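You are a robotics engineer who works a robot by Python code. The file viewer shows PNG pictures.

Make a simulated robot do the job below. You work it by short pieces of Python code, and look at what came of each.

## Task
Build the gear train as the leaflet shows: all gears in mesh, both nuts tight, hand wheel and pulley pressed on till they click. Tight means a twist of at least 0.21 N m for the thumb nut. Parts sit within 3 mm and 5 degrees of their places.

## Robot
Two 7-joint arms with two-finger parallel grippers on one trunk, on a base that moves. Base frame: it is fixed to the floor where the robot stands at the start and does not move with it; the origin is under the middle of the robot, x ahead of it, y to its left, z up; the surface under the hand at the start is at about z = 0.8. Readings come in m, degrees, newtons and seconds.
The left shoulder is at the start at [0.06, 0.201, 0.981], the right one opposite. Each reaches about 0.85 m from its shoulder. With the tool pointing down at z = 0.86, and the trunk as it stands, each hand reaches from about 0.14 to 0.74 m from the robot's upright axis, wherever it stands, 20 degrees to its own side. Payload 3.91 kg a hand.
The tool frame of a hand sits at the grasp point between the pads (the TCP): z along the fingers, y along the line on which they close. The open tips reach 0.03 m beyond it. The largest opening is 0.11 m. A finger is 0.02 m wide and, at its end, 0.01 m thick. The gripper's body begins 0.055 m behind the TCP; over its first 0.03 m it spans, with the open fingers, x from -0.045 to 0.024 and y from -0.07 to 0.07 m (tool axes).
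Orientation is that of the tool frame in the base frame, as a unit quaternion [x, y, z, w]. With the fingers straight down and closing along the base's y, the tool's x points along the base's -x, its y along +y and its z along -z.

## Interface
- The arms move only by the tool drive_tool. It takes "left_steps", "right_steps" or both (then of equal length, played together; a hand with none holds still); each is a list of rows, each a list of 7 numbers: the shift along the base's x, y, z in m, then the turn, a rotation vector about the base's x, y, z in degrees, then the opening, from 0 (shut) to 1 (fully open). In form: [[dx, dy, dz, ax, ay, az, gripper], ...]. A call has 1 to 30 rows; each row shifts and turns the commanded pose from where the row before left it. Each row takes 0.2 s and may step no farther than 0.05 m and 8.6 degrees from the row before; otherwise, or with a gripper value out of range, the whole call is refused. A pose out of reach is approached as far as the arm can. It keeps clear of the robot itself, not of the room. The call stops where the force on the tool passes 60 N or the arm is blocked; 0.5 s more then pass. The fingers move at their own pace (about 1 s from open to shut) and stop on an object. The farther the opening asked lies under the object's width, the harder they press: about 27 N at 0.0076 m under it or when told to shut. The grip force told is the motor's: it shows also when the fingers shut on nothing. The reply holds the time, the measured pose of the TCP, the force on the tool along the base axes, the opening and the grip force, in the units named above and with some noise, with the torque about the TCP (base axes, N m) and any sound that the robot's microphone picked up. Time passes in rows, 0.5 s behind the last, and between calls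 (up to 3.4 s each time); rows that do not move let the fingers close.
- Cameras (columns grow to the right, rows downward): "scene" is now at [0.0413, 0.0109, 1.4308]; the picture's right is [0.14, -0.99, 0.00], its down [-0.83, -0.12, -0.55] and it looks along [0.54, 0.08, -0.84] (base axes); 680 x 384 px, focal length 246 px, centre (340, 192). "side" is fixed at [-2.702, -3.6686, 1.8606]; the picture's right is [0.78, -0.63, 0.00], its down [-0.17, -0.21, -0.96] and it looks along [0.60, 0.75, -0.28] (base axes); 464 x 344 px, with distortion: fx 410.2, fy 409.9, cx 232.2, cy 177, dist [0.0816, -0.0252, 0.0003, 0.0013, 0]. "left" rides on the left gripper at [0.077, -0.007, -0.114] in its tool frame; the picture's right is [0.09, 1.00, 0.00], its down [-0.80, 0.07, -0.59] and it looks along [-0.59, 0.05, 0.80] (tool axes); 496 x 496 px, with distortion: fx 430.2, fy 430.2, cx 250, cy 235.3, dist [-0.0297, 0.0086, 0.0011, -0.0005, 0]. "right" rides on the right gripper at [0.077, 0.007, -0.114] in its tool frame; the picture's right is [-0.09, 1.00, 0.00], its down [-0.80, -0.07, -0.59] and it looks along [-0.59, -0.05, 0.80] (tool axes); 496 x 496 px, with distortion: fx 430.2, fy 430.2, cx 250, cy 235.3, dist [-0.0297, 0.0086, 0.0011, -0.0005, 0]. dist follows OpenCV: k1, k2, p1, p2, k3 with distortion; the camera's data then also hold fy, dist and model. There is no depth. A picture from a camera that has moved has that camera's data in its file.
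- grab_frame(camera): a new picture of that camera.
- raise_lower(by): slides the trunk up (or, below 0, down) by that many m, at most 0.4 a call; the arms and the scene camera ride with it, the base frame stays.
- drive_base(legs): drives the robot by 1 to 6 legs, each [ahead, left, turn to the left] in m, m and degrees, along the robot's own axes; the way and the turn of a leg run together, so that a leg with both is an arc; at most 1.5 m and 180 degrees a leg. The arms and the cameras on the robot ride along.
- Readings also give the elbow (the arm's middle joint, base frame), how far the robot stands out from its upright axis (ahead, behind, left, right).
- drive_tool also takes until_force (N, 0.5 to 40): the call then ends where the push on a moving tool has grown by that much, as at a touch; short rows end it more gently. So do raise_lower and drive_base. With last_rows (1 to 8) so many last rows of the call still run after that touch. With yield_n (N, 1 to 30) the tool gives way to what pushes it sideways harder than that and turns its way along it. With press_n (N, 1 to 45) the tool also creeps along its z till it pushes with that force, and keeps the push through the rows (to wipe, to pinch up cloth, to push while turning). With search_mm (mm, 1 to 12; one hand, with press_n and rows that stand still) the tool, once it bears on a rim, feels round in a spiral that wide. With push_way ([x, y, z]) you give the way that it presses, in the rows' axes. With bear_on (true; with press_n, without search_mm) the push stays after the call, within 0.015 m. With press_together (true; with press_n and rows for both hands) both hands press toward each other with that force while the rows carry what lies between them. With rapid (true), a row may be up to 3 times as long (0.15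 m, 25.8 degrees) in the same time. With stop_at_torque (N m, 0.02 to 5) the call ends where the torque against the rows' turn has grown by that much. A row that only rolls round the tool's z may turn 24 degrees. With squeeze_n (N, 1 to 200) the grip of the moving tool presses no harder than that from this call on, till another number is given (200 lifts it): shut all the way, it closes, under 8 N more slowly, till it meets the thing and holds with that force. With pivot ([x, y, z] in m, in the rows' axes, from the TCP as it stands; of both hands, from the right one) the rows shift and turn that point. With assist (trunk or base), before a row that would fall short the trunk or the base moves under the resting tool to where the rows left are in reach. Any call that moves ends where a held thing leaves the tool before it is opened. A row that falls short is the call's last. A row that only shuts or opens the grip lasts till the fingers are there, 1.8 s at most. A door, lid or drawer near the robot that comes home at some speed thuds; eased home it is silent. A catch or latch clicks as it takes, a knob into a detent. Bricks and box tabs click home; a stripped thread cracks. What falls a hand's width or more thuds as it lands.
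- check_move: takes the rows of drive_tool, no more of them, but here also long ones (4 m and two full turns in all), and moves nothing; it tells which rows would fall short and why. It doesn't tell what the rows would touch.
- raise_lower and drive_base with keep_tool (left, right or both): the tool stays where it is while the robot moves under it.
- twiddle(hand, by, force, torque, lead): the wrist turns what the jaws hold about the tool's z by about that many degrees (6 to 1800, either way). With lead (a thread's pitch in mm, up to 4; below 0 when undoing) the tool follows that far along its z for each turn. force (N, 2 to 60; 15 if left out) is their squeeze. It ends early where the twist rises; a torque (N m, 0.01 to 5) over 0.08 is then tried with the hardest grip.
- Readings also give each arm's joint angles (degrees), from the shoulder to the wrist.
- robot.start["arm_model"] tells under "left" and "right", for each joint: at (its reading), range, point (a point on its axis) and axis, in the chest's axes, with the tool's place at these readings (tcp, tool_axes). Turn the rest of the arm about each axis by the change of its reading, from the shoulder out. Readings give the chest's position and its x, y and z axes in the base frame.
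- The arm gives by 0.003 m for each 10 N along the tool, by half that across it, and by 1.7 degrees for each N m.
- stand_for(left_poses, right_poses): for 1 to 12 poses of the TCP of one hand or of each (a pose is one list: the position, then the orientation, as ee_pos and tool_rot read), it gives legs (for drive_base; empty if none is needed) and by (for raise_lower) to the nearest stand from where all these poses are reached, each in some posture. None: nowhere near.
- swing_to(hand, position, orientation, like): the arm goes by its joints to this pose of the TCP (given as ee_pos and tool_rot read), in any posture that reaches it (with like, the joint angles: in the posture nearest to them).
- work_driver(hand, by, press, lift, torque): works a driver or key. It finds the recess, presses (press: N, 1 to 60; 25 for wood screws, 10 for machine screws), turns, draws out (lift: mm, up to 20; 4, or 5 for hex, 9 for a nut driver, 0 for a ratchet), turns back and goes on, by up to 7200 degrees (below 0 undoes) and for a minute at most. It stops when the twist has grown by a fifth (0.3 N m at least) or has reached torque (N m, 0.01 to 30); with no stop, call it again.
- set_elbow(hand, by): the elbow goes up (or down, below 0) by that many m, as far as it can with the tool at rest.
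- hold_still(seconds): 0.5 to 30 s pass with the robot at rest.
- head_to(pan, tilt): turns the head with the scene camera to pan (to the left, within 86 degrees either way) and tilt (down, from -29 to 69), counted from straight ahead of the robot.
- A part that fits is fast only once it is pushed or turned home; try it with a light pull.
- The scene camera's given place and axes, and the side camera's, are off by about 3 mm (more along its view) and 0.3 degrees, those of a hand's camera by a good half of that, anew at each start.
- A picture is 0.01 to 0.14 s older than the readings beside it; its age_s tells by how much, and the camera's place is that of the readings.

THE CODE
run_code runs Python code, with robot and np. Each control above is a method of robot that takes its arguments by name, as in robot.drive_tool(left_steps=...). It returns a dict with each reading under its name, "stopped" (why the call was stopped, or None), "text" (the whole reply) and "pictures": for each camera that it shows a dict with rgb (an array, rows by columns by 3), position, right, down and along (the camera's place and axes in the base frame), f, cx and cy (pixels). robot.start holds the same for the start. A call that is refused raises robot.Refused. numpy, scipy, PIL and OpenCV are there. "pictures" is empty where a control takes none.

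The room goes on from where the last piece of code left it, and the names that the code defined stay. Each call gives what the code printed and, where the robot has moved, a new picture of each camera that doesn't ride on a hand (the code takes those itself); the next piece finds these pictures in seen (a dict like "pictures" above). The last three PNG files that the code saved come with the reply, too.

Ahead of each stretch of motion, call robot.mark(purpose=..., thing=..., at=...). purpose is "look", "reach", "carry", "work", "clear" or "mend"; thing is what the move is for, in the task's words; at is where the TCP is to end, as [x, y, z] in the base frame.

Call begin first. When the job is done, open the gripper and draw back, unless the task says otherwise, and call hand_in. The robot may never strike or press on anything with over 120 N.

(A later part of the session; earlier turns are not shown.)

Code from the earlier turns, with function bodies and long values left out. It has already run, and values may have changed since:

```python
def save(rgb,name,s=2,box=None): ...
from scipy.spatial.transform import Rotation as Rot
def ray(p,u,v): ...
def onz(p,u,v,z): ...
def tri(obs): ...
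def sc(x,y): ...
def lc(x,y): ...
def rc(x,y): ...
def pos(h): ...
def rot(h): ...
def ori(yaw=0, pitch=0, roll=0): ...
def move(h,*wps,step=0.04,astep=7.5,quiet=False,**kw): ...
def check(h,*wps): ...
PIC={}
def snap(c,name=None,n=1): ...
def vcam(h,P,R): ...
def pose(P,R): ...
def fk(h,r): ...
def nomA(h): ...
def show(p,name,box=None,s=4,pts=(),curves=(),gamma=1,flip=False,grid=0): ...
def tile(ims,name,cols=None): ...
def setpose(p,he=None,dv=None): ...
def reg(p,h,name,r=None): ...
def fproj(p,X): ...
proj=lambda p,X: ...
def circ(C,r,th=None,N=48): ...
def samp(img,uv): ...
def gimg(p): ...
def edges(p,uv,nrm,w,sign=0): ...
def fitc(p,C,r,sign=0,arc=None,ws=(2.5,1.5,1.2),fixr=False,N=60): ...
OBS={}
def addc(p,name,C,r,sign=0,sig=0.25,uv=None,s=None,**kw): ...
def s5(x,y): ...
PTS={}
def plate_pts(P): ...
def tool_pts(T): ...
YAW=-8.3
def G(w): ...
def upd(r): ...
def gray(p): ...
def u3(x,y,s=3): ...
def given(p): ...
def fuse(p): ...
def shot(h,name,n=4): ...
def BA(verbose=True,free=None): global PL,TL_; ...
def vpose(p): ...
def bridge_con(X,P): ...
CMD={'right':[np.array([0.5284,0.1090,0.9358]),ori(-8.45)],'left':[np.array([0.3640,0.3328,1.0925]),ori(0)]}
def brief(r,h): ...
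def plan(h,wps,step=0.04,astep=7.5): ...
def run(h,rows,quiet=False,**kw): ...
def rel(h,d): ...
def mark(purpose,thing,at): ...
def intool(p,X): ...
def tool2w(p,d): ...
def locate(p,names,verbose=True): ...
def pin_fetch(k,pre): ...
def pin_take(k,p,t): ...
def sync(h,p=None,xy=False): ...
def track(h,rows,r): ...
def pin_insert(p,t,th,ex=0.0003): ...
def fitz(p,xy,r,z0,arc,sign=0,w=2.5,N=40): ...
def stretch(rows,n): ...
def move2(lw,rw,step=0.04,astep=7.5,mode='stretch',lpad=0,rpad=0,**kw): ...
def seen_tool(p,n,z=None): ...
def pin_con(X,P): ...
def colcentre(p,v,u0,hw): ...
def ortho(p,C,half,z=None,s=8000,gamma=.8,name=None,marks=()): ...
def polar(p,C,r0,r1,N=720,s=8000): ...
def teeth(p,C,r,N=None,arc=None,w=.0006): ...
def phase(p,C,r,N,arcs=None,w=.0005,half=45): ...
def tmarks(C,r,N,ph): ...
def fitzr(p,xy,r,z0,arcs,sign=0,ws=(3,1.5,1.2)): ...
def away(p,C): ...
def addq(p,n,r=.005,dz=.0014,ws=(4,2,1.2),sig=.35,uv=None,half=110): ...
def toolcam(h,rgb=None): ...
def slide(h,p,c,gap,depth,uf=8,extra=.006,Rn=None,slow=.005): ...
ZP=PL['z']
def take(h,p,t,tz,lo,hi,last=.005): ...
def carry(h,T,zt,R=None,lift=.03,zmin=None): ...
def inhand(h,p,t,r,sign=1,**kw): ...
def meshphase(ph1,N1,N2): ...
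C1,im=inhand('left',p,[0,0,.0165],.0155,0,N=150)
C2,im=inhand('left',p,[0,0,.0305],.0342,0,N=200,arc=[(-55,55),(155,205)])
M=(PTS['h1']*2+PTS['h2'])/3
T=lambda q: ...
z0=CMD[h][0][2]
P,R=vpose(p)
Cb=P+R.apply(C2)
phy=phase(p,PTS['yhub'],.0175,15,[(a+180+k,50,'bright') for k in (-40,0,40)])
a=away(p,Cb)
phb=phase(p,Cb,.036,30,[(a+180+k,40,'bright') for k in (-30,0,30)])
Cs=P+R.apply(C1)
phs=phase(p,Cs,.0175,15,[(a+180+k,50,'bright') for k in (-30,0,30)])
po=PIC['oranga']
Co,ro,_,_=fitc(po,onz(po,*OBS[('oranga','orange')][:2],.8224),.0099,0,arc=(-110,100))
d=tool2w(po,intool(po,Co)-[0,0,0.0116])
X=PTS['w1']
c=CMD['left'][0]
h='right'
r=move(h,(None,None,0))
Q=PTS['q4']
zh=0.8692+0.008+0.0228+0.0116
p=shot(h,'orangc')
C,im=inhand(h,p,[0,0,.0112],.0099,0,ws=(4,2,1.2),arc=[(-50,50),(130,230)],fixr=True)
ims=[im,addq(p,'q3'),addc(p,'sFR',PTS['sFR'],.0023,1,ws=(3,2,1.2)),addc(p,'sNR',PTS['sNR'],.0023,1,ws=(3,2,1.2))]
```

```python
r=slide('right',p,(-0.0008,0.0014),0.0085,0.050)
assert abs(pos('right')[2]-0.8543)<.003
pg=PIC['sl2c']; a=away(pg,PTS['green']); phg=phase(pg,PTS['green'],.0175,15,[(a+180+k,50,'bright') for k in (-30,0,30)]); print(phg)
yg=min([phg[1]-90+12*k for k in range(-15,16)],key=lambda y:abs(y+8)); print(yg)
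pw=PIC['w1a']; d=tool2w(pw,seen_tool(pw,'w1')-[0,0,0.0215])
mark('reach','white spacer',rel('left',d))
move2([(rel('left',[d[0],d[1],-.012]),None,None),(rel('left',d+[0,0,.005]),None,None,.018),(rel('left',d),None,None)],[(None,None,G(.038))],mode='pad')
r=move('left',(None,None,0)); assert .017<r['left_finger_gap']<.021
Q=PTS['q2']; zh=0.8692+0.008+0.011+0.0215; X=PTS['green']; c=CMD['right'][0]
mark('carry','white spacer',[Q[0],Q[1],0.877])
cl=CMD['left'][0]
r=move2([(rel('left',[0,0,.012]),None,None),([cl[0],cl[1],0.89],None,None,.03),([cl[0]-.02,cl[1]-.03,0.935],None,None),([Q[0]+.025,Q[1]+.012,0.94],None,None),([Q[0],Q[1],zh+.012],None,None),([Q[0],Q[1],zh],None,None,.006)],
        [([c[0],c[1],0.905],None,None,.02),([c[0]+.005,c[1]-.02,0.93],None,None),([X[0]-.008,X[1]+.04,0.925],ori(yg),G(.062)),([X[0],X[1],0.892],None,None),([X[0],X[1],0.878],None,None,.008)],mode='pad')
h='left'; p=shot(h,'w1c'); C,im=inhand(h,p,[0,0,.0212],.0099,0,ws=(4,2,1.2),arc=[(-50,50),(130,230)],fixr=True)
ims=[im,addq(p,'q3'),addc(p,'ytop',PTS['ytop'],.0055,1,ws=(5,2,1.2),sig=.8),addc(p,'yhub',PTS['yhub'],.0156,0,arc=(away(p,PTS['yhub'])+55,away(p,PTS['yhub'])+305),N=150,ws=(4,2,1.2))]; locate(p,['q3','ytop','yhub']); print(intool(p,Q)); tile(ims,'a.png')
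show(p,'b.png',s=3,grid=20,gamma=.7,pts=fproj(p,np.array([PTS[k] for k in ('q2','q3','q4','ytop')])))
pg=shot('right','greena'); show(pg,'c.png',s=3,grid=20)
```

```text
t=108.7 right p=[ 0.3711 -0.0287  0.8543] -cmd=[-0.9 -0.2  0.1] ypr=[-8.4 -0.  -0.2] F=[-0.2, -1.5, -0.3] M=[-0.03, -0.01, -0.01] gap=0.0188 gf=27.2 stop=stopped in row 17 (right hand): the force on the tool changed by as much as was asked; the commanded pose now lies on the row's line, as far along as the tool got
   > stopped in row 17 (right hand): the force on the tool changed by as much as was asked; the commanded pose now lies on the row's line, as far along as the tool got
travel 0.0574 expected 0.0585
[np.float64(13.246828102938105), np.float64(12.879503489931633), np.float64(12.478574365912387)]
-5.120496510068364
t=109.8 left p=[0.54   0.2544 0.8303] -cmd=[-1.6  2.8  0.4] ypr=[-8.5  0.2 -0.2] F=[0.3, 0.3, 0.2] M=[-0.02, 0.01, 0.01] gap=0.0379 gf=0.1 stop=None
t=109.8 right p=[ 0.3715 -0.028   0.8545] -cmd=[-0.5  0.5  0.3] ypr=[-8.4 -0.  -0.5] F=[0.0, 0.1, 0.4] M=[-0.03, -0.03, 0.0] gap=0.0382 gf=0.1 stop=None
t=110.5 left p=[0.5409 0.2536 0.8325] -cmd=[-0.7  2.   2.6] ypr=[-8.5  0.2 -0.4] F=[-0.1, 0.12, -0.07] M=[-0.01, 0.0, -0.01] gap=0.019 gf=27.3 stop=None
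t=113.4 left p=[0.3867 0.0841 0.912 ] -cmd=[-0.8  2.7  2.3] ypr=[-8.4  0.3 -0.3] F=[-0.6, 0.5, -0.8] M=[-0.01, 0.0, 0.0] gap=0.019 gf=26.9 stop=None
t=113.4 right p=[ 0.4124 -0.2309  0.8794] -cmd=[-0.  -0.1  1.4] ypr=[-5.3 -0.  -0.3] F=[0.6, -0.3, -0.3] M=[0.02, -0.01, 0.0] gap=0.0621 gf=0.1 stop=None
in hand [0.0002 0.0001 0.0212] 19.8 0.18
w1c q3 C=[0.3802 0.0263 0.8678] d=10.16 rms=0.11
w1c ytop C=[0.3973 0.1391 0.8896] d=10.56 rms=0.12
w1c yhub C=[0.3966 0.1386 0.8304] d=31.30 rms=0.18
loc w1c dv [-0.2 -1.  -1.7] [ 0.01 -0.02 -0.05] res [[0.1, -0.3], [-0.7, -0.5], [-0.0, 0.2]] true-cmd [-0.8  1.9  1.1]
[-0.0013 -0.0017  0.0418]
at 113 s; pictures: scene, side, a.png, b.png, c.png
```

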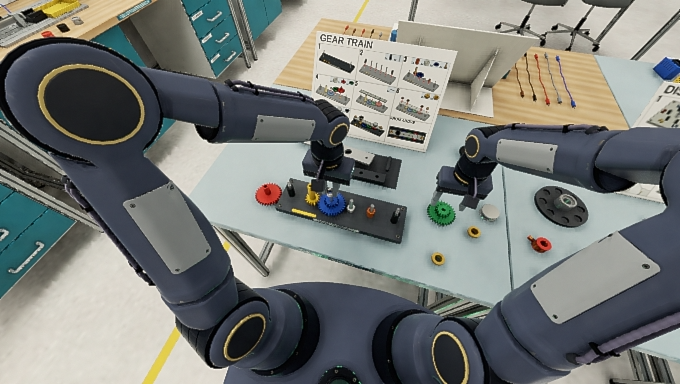

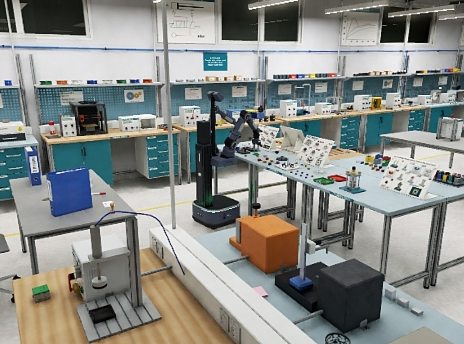

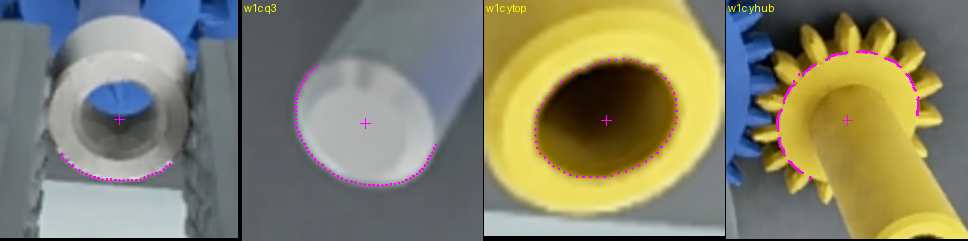

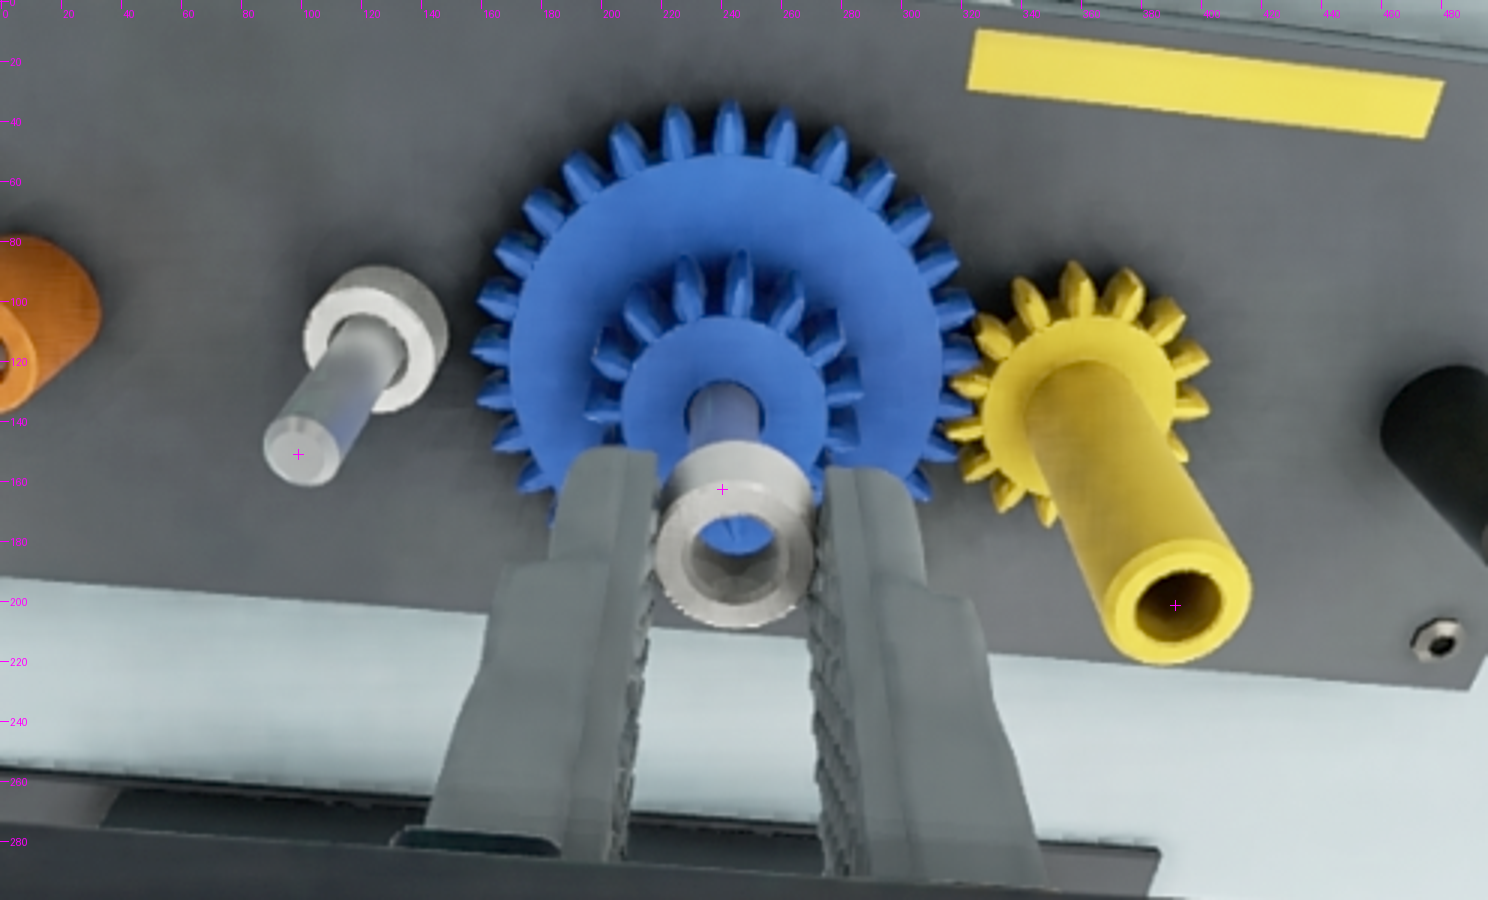

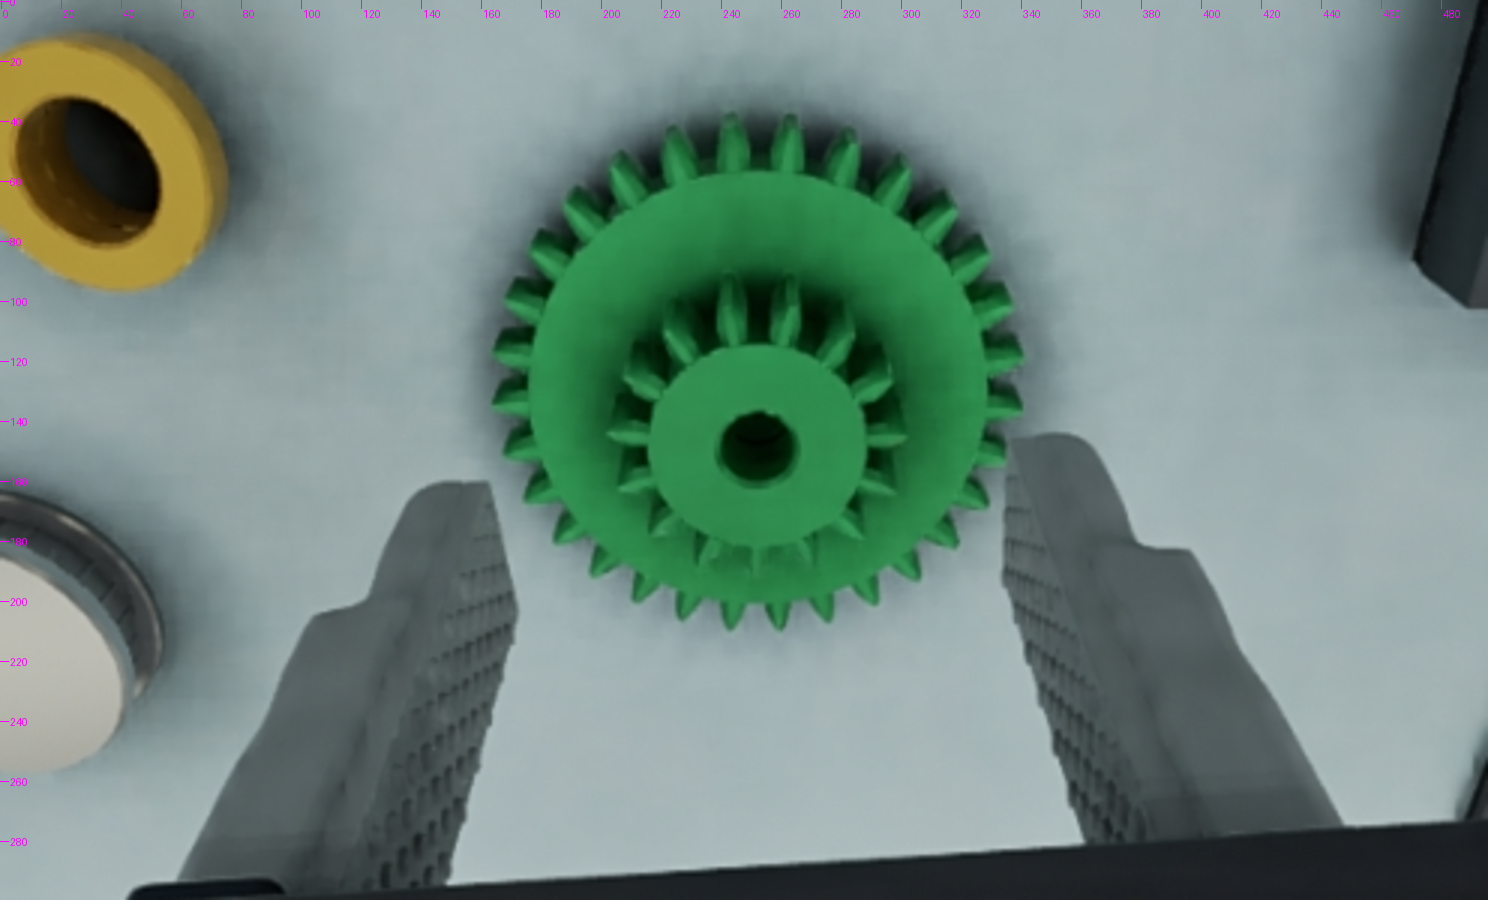

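```python
PTS['bhub']=np.array([*PTS['h2'][:2],ZP+.0255]); a=away(p,PTS['bhub'])
Cs,_,_,_=fitc(p,PTS['bhub'],.0155,0,arc=(a+80,a+280),N=150); phs=phase(p,Cs,.0175,15,[(a+180+k,50,'bright') for k in (-30,0,30)]); print(Cs,'blue small',phs)
r=slide('left',p,(-0.0014,-0.0018),0.0096,0.0245)
Cg,rg,e,_=fitc(pg,PTS['green'],.0155,0,N=150,ws=(4,2,1.2)); Cg2,_,_,_=fitc(pg,[*Cg[:2],.8113],.0342,0,N=200); print(Cg,Cg2,intool(pg,Cg)); a=away(pg,Cg)
print('green small',phase(pg,Cg,.0175,15,[(a+180+k,50,'bright') for k in (-30,0,30)]),'big',phase(pg,Cg2,.036,30,[(a+180+k,40,'bright') for k in (-30,0,30)]),phase(pg,Cg2,.037,30,[(a+k,40,'sat') for k in (-30,0,30)]))
show(shot('left','w1d'),'a.png',s=2)
```

```text
[0.3878 0.0811 0.8447] blue small [np.float64(1.6247180834700505), np.float64(0.9313866022141044), np.float64(0.3623583006617768)]
t=116.4 left p=[0.3873 0.0825 0.8767] -cmd=[-1.3  3.1  0.1] ypr=[-8.4  0.2 -0.2] F=[-0.2, 0.6, 2.6] M=[0.0, 0.03, -0.01] gap=0.019 gf=26.8 stop=stopped in row 12 (left hand): the force on the tool changed by as much as was asked; the commanded pose now lies on the row's line, as far along as the tool got
   > stopped in row 12 (left hand): the force on the tool changed by as much as was asked; the commanded pose now lies on the row's line, as far along as the tool got
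travel 0.0331 expected 0.0341
[ 0.4132 -0.2303  0.8253] [ 0.4132 -0.2303  0.8113] [-0.0007  0.0007  0.0533]
green small [np.float64(13.753601204156364), np.float64(13.20757671726502), np.float64(12.237148173878898)] big [np.float64(7.4289720551578915), np.float64(7.19510101648972), np.float64(6.952707565423677)] [np.float64(6.9439767398226335), np.float64(7.334354497420565), np.float64(7.63876221036889)]
at 116 s; pictures: scene, side, a.png
```

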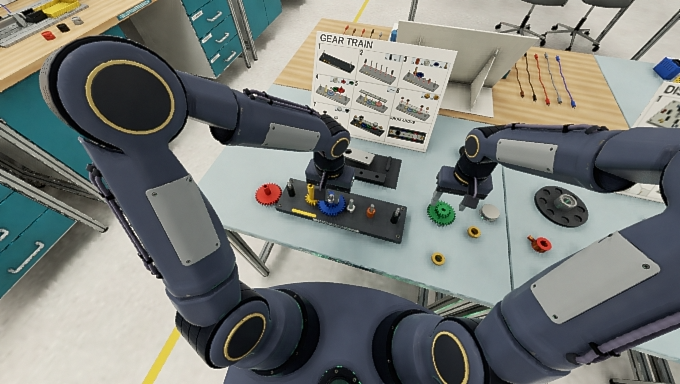

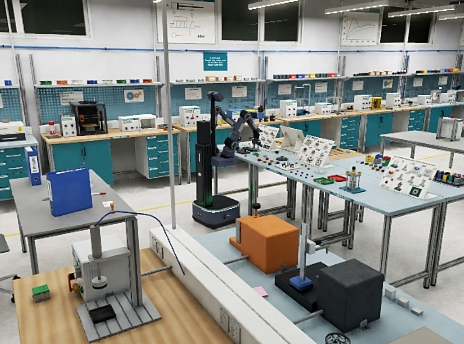

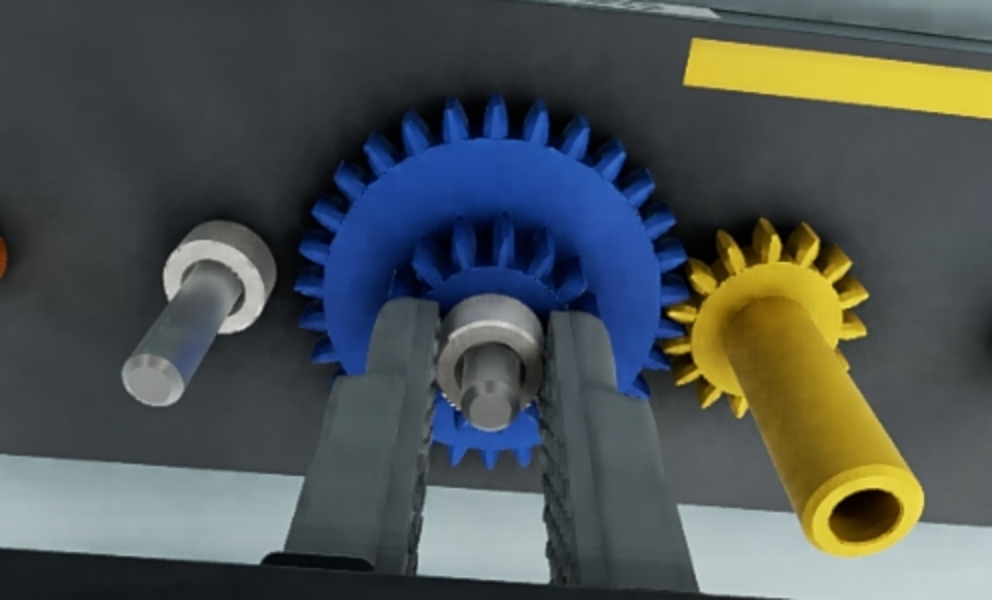

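```python
CMD['left'][0]+=[-0.0008,0.0020,0]
d=tool2w(pg,intool(pg,Cg)-[0,0,0.0170]); mark('reach','green gear',rel('right',d))
move2([(None,None,G(.036))],[(rel('right',[d[0],d[1],-.012]),None,None),(rel('right',d+[0,0,.005]),None,None,.02),(rel('right',d),None,None)],mode='pad')
r=move('right',(None,None,0)); assert .038<r['right_finger_gap']<.043
pgb=shot('right','greenb'); C1,im=inhand('right',pgb,[0,0,.0168],.0155,0,N=150); C2,im2=inhand('right',pgb,[*C1[:2],.0308],.0342,0,N=200,arc=[(-55,55),(155,205)])
P,R=vpose(pgb); Cb=P+R.apply(C2); a=away(pgb,Cb); phg=phase(pgb,Cb,.036,30,[(a+180+k,40,'bright') for k in (-30,0,30)]); print(phg)
want=meshphase(0.95,15,30); dy=min([want-np.mean(phg)+k*12 for k in range(-8,8)],key=lambda y:abs(y-4)); print(want,dy)
Rg=Rot.from_euler('z',dy,degrees=True)*CMD['right'][1]
Q=PTS['q3']; zh=0.8692+0.008+0.0255+0.017; X=PTS['red']; c=CMD['left'][0]; cr=CMD['right'][0]
mark('carry','green gear',[Q[0],Q[1],0.872])
r=move2([([c[0],c[1],0.91],None,None,.02),([c[0]+.003,c[1]+.015,0.94],None,None),([X[0]-.003,X[1]-.025,0.94],ori(YAW),G(.04)),([X[0],X[1],0.905],None,None),([X[0],X[1],0.892],None,None,.008)],
        [(rel('right',[0,0,.012]),None,None),([cr[0],cr[1]+.005,0.90],None,None,.025),([cr[0]-.005,cr[1]+.05,0.942],None,None,.03),([Q[0]+.003,Q[1]-.025,0.945],Rg,None),([Q[0],Q[1],zh+.012],None,None),([Q[0],Q[1],zh],None,None,.006)],mode='pad')
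p=shot('right','greenc'); show(p,'b.png',s=3,grid=20,gamma=.7,pts=fproj(p,np.array([PTS[k] for k in ('q2','q3','q4','stR','sFR','sNR','ytop')])))
pr=shot('left','reda'); show(pr,'a.png',s=2,grid=20)
```

```text
t=117.4 left p=[0.3871 0.082  0.8772] -cmd=[-0.7  0.6  0.6] ypr=[-8.4  0.2 -0.2] F=[-0.7, 0.5, 0.4] M=[-0.02, 0.0, 0.0] gap=0.0359 gf=0.1 stop=None
t=117.4 right p=[ 0.4128 -0.2292  0.8427] -cmd=[-0.3  1.2  1. ] ypr=[-5.  -0.  -0.5] F=[0.3, -0.1, -0.1] M=[0.07, -0.04, 0.0] gap=0.0621 gf=0.2 stop=None
t=118.6 right p=[ 0.413  -0.2288  0.8428] -cmd=[-0.1  1.6  1.1] ypr=[-5.   0.1 -0.1] F=[-0.03, 0.3, 2.03] M=[0.05, -0.07, -0.02] gap=0.0406 gf=27.3 stop=None
in hand [-0.001  -0.0002  0.0168] 31.08 0.2
in hand [-0.001  -0.0002  0.0308] 68.36 0.2
[np.float64(6.894390043101054), np.float64(6.603819169924305), np.float64(6.215145983536173)]
1.8237962385061621 7.252677839652319
t=121.8 left p=[0.406  0.2789 0.8929] -cmd=[1.3 2.1 0.9] ypr=[-8.4  0.2 -0.4] F=[-0.1, 0.2, 0.0] M=[0.01, -0.01, 0.0] gap=0.0401 gf=0.1 stop=None
t=121.8 right p=[0.3784 0.0273 0.9224] -cmd=[-0.7  1.2  2.7] ypr=[ 1.9  0.1 -0.3] F=[-1.3, -0.9, -1.4] M=[0.0, 0.0, 0.0] gap=0.0406 gf=27.3 stop=None
at 122 s; pictures: scene, side, b.png, a.png
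```

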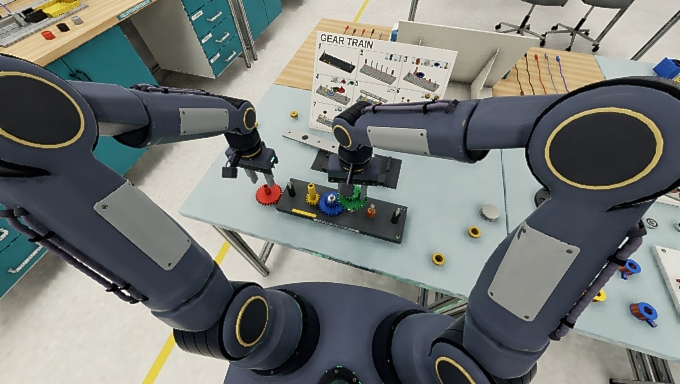

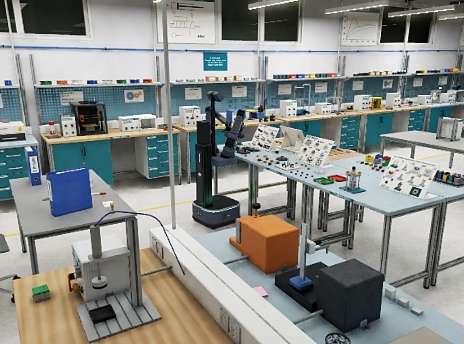

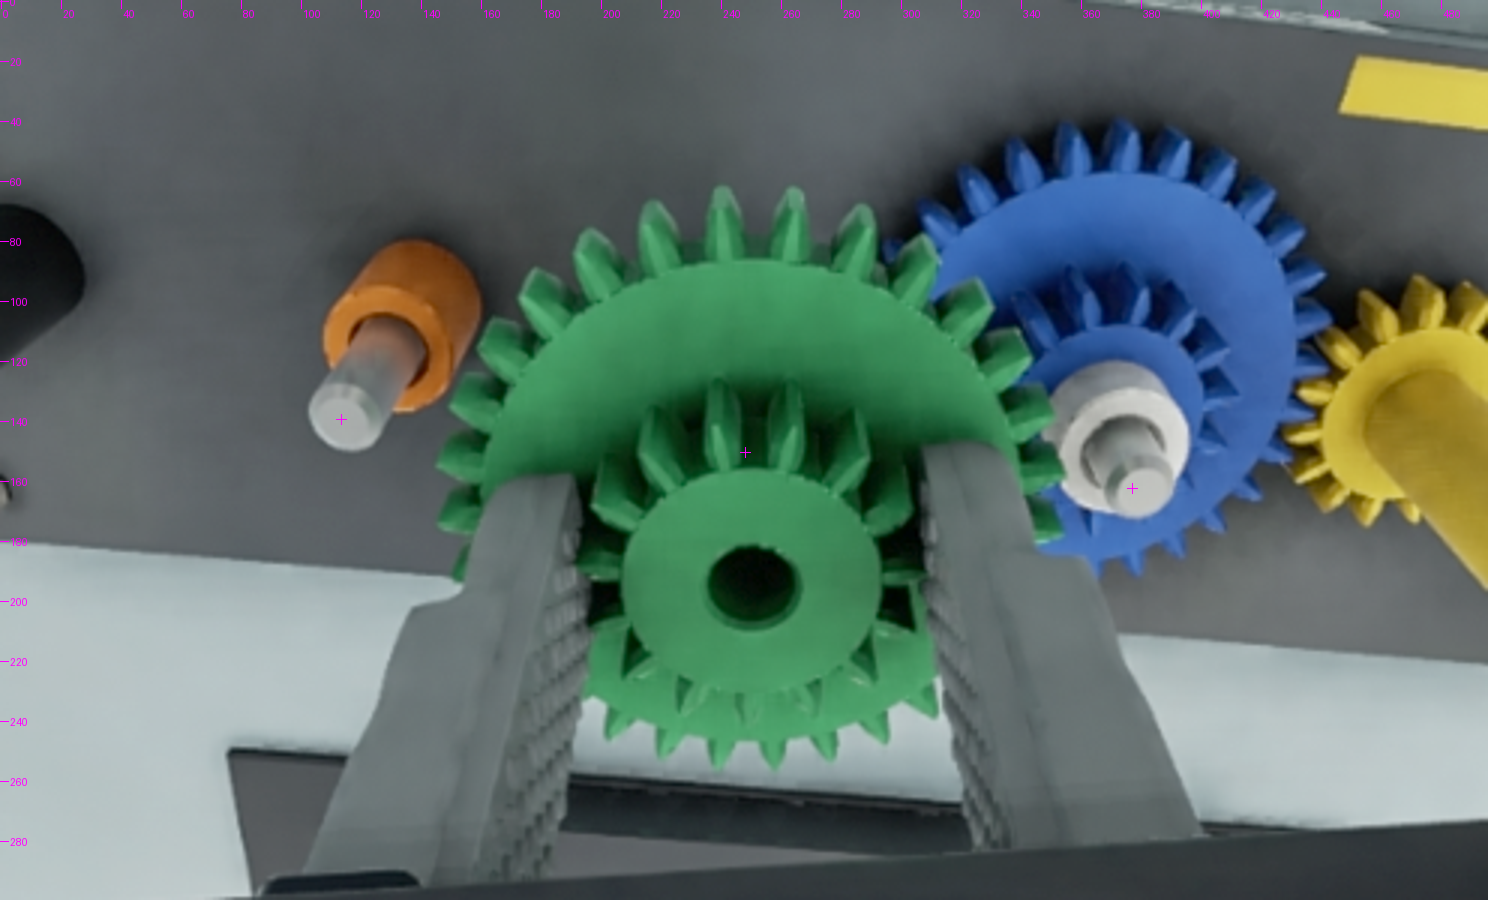

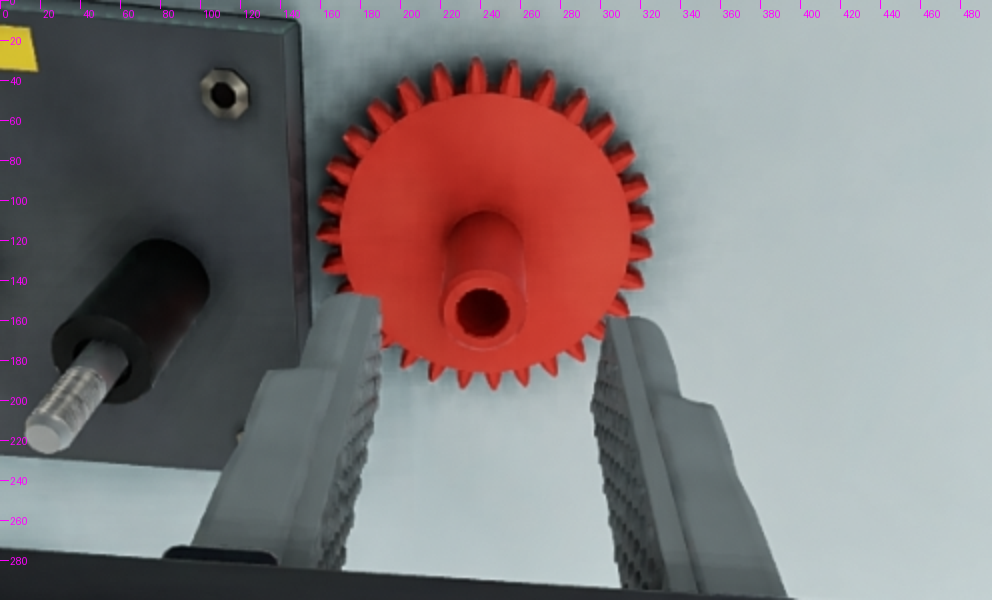

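```python
PTS['bbig']=np.array([*PTS['h2'][:2],ZP+.0112]); a=away(p,PTS['bbig']); ay=away(p,PTS['yhub'])
ims=[addq(p,'q4',half=90),addc(p,'bbig',PTS['bbig'],.0342,0,arc=(a-10,a+200),N=200,ws=(4,2,1.2),fixr=True),addc(p,'yhub',PTS['yhub'],.0156,0,arc=(ay+170,ay+305),N=100,ws=(4,2,1.2),fixr=True,sig=.5)]
locate(p,['q4','bbig','yhub'])
C1,im=inhand('right',p,[0,0,.0168],.0155,0,N=150,ws=(4,2,1.2)); C2,im2=inhand('right',p,[*C1[:2],.0308],.0342,0,N=200,arc=[(-55,55),(155,205)]); tile(ims+[im,im2],'a.png')
print('q3',intool(p,PTS['q3']),'h3',intool(p,PTS['h3']))
phs=phase(p,PTS['bhub'],.0175,15,[(a+180+k,40,'bright') for k in (-30,0,20)]); print('blue small',phs,'big',phase(p,PTS['bbig'],.036,30,[(a+180+k,30,'bright') for k in (-30,0)]))
P,R=vpose(p); Cb=P+R.apply(C2); ag=away(p,Cb); print('green',phase(p,Cb,.036,30,[(ag+180+k,40,'bright') for k in (-30,0,30)]),'want',meshphase(phs[1],15,30))
```

```text
greenc q4 C=[ 0.3713 -0.0297  0.8679] d=10.17 rms=0.07
greenc bbig C=[0.3876 0.083  0.8304] d=68.40 rms=0.27
greenc yhub C=[0.3961 0.1393 0.8304] d=31.20 rms=0.19
loc greenc dv [ 0.7 -0.9 -2. ] [-0.03 -0.02 -0.03] res [[0.2, -0.2], [-0.2, 0.1], [-0.1, -0.2]] true-cmd [-0.1  0.4  0.4]
in hand [-0.0011 -0.0002  0.0168] 31.05 0.19
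in hand [-0.001  -0.0002  0.0308] 68.34 0.21
q3 [-0.0002 -0.0001  0.0509] h3 [-0.0004 -0.      0.1009]
blue small [np.float64(2.4951738532591077), np.float64(1.3693701772742395), np.float64(0.01516869943940024)] big [np.float64(8.12589801950504), np.float64(8.023277298855762)]
green [np.float64(1.797776856747028), np.float64(1.6884810605025204), np.float64(1.4847462365692612)] want 1.6141111498690464
at 122 s; pictures: a.png
```

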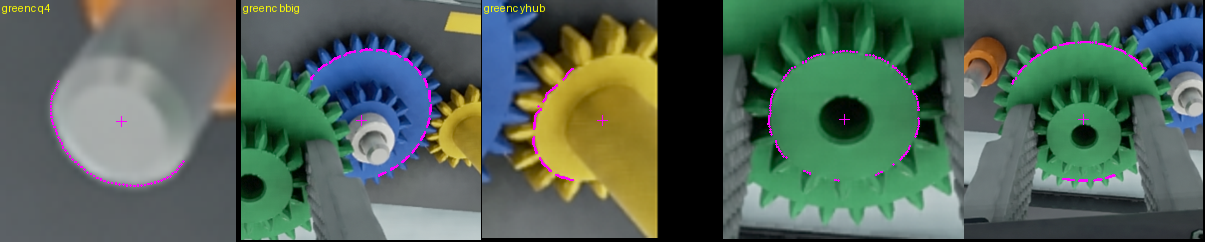

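```python
r=slide('right',p,(0.0007,0.0001),0.0086,0.039,slow=.015)
p=shot('right','greend'); show(p,'a.png',s=3,grid=20,gamma=.7)
```

```text
t=125.7 right p=[0.3788 0.0274 0.8734] -cmd=[ 0.4  1.3 -0.1] ypr=[ 1.9  0.  -0.3] F=[0.9, 1.0, -0.5] M=[0.0, 0.01, 0.02] gap=0.0406 gf=26.8 stop=stopped in row 17 (right hand): the force on the tool changed by as much as was asked; the commanded pose now lies on the row's line, as far along as the tool got
   > stopped in row 17 (right hand): the force on the tool changed by as much as was asked; the commanded pose now lies on the row's line, as far along as the tool got
travel 0.0462 expected 0.0476
at 126 s; pictures: scene, side, a.png
```

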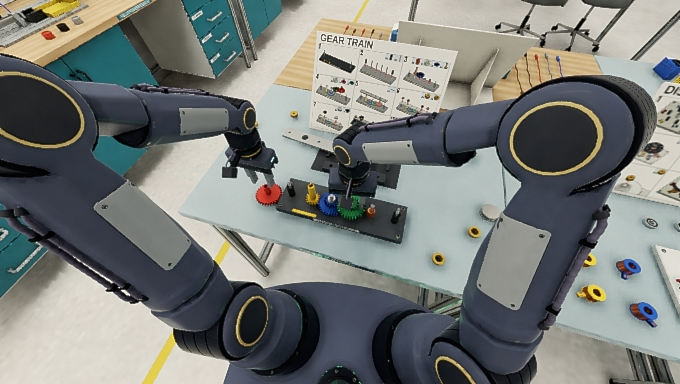

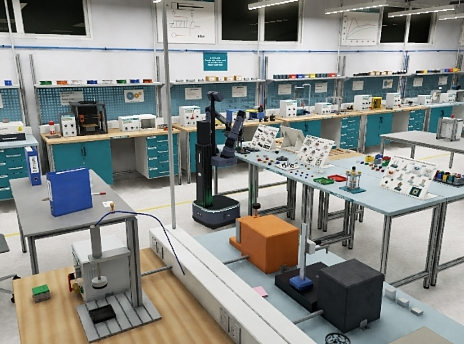

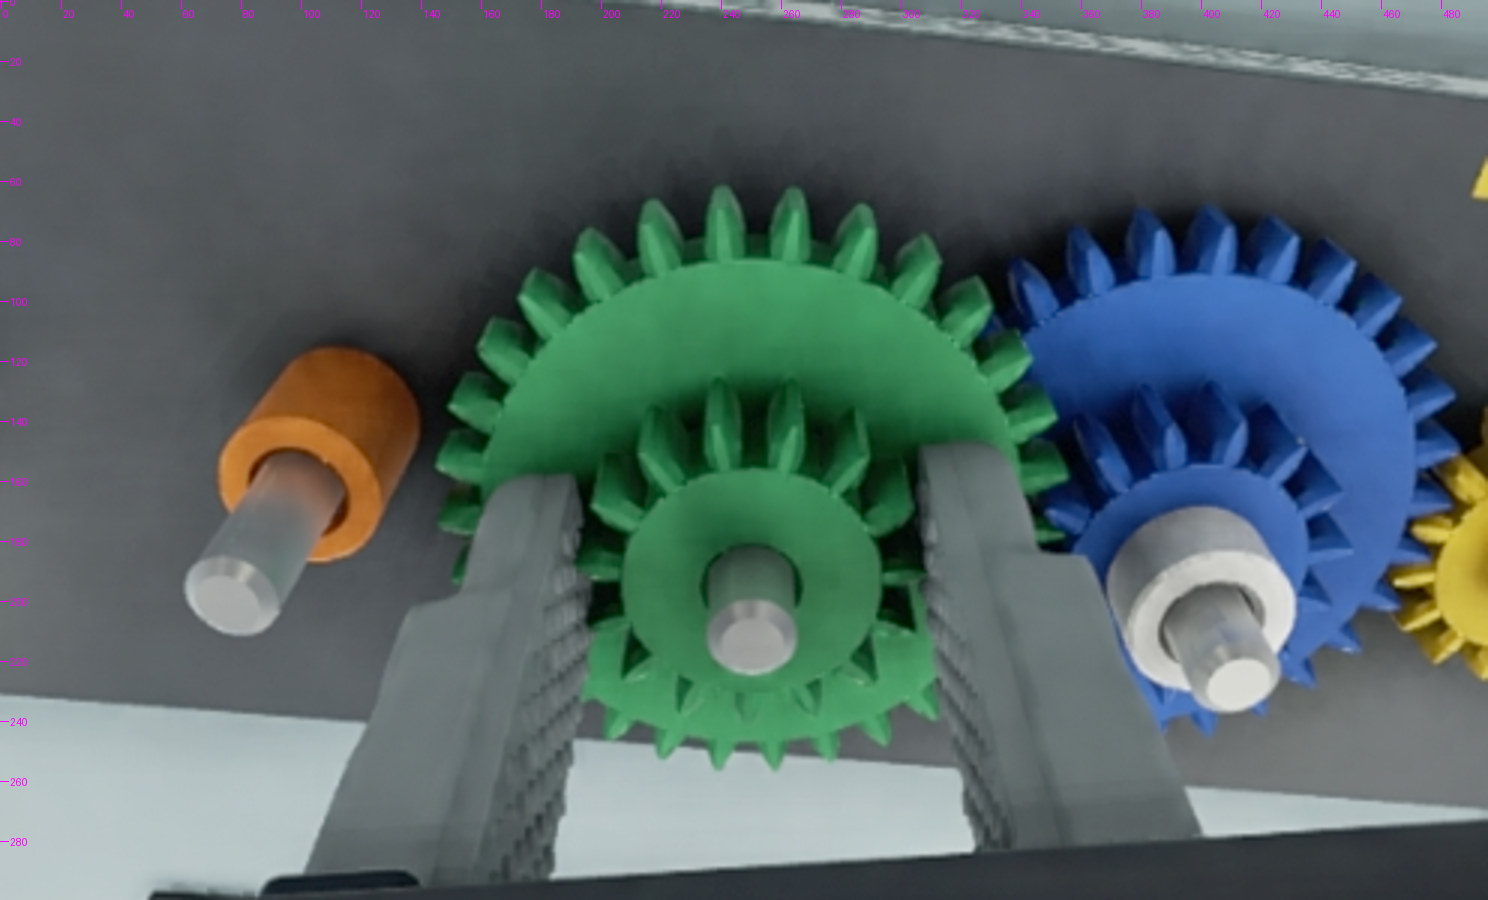

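```python
a=away(p,PTS['bbig'])
ims=[addq(p,'q4',half=90,ws=(5,2,1.2)),addc(p,'bbig',PTS['bbig'],.0342,0,arc=(a+60,a+200),N=200,ws=(5,2,1.2),fixr=True),addq(p,'q3',half=90,ws=(5,2,1.2))]
locate(p,['q4','bbig','q3']); P,R=vpose(p); Cs=P+R.apply(C1); ag=away(p,Cs); phs=phase(p,Cs,.0175,15,[(ag+180+k,50,'bright') for k in (-30,0,30)]); print('green hub',Cs,phs)
Cr,_,_,_=fitc(pr,[*PTS['red'][:2],.8113],.0342,0,N=200,ws=(5,2,1.2)); Ct,rt,_,_=fitc(pr,[*Cr[:2],PTS['red'][2]],.0054,1,ws=(3,2,1.2)); print(Cr,Ct,rt,intool(pr,Cr))
a=away(pr,Cr); phr=phase(pr,Cr,.036,30,[(a+180+k,40,'bright') for k in (-30,0,30)]); print(phr)
# bushes from the head picture and the green hover picture
im=addc(pg,'bu1',0.814,.0095,1,uv=u3(87,172),ws=(5,2,1.2)); print(tri([(PIC[v],*OBS[(v,'bu1')][:2]) for v in ('S1','greena')])); tile(ims+[im],'a.png')
```

```text
greend q4 C=[ 0.3711 -0.0296  0.8679] d=10.01 rms=0.07
greend bbig C=[0.3876 0.0823 0.8304] d=68.40 rms=0.22
greend q3 C=[0.3794 0.0269 0.8678] d=10.02 rms=0.07
loc greend dv [ 0.3 -0.6 -0.8] [ 0.03 -0.01  0.02] res [[0.3, 0.2], [0.1, 0.1], [-0.9, -0.4]] true-cmd [ 0.4  0.3 -0.8]
green hub [0.38   0.0262 0.8558] [np.float64(20.819056917860433), np.float64(19.887053000994833), np.float64(18.629496426811144)]
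[0.4056 0.2766 0.8113] [0.4058 0.2767 0.847 ] 0.005320354909908691 [-0.0004 -0.0016  0.0819]
[np.float64(11.560454245331957), np.float64(11.184402695372874), np.float64(10.665852726913672)]
greena bu1 C=[ 0.3628 -0.3122  0.814 ] d=18.70 rms=0.08
(array([ 0.3627, -0.3122,  0.8148]), [0.3, 0.3])
at 126 s; pictures: a.png
```

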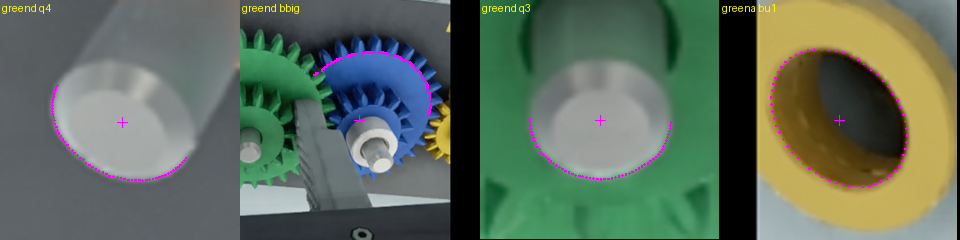

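```python
CMD['right'][0]+=[0,0.0005,0]
d=tool2w(pr,intool(pr,[*Cr[:2],0.847])-[0,0,0.004]); mark('reach','red gear',rel('left',d))
move2([(rel('left',[d[0],d[1],-.012]),None,None),(rel('left',d+[0,0,.005]),None,None,.02),(rel('left',d),None,None)],[(None,None,G(.052))],mode='pad')
r=move('left',(None,None,0)); assert .015<r['left_finger_gap']<.02
prb=shot('left','redb'); C2,im2=inhand('left',prb,[0,0,.0397],.0342,0,N=200,arc=[(-65,65),(160,200)],ws=(4,2,1.2))
P,R=vpose(prb); Cb=P+R.apply(C2); a=away(prb,Cb); phr=phase(prb,Cb,.036,30,[(a+180+k,40,'bright') for k in (-30,0,30)]); print(phr)
want=meshphase(19.8,15,30); dy=min([want-np.mean(phr)+k*12 for k in range(-8,8)],key=lambda y:abs(y+6)); print(want,dy)
Rr=Rot.from_euler('z',dy,degrees=True)*CMD['left'][1]
Q=PTS['q4']; zh=0.8692+0.008+0.051; X=PTS['bu1']=np.array([0.3627,-0.3122,0.814]); c=CMD['right'][0]; cl=CMD['left'][0]
mark('carry','red gear',[Q[0],Q[1],0.893])
r=move2([(rel('left',[0,.002,.012]),None,None),([cl[0],cl[1]+.003,0.935],None,None,.025),([cl[0]-.003,cl[1]-.025,0.96],None,None,.03),([Q[0]+.003,Q[1]+.025,0.96],Rr,None),([Q[0],Q[1],zh+.012],None,None),([Q[0],Q[1],zh],None,None,.006)],
        [([c[0],c[1],0.91],None,None,.02),([c[0],c[1]-.02,0.94],None,None),([X[0],X[1]+.05,0.935],ori(YAW),G(.055)),([X[0],X[1],0.885],None,None),([X[0],X[1],0.87],None,None,.008)],mode='pad')
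p=shot('left','redc'); show(p,'b.png',s=3,grid=20,gamma=.7,pts=fproj(p,np.array([PTS[k] for k in ('q2','q3','q4','stR','sFR','sNR','ytop')])))
pu=shot('right','bu1a'); show(pu,'a.png',s=3,grid=20)
```

```text
t=126.9 left p=[0.4022 0.2782 0.8496] -cmd=[-2.2  3.4 -0.2] ypr=[-8.4  0.2 -0.2] F=[0.8, 0.6, 0.0] M=[-0.01, -0.01, 0.0] gap=0.0401 gf=0.1 stop=None
t=126.9 right p=[0.3792 0.0259 0.8747] -cmd=[ 0.8 -0.7  1.2] ypr=[ 1.9  0.1 -0.3] F=[0.6, -2.9, 1.9] M=[0.01, -0.05, -0.08] gap=0.0513 gf=0.0 stop=None
t=127.6 left p=[0.4023 0.2786 0.8498] -cmd=[-2.1  3.8  0. ] ypr=[-8.4  0.3 -0.4] F=[-0.15, -0.13, 0.12] M=[0.01, 0.01, -0.01] gap=0.0169 gf=26.9 stop=None
in hand [-0.0011  0.0001  0.0397] 68.82 0.27
[np.float64(11.484233163232547), np.float64(11.024206833797004), np.float64(10.492744278060604)]
4.398796238506165 -6.60159851985722
t=131.8 left p=[ 0.3704 -0.0293  0.9277] -cmd=[-0.6  0.5 -0.5] ypr=[-15.1   0.3  -0.2] F=[-0.2, 0.7, -1.9] M=[0.0, 0.01, 0.02] gap=0.0171 gf=26.8 stop=None
t=131.8 right p=[ 0.3631 -0.3134  0.8695] -cmd=[ 0.4 -1.2 -0.5] ypr=[-8.3  0.1 -0.6] F=[0.6, -1.2, -0.1] M=[0.01, -0.02, 0.0] gap=0.055 gf=0.0 stop=None
at 132 s; pictures: scene, side, b.png, a.png
```

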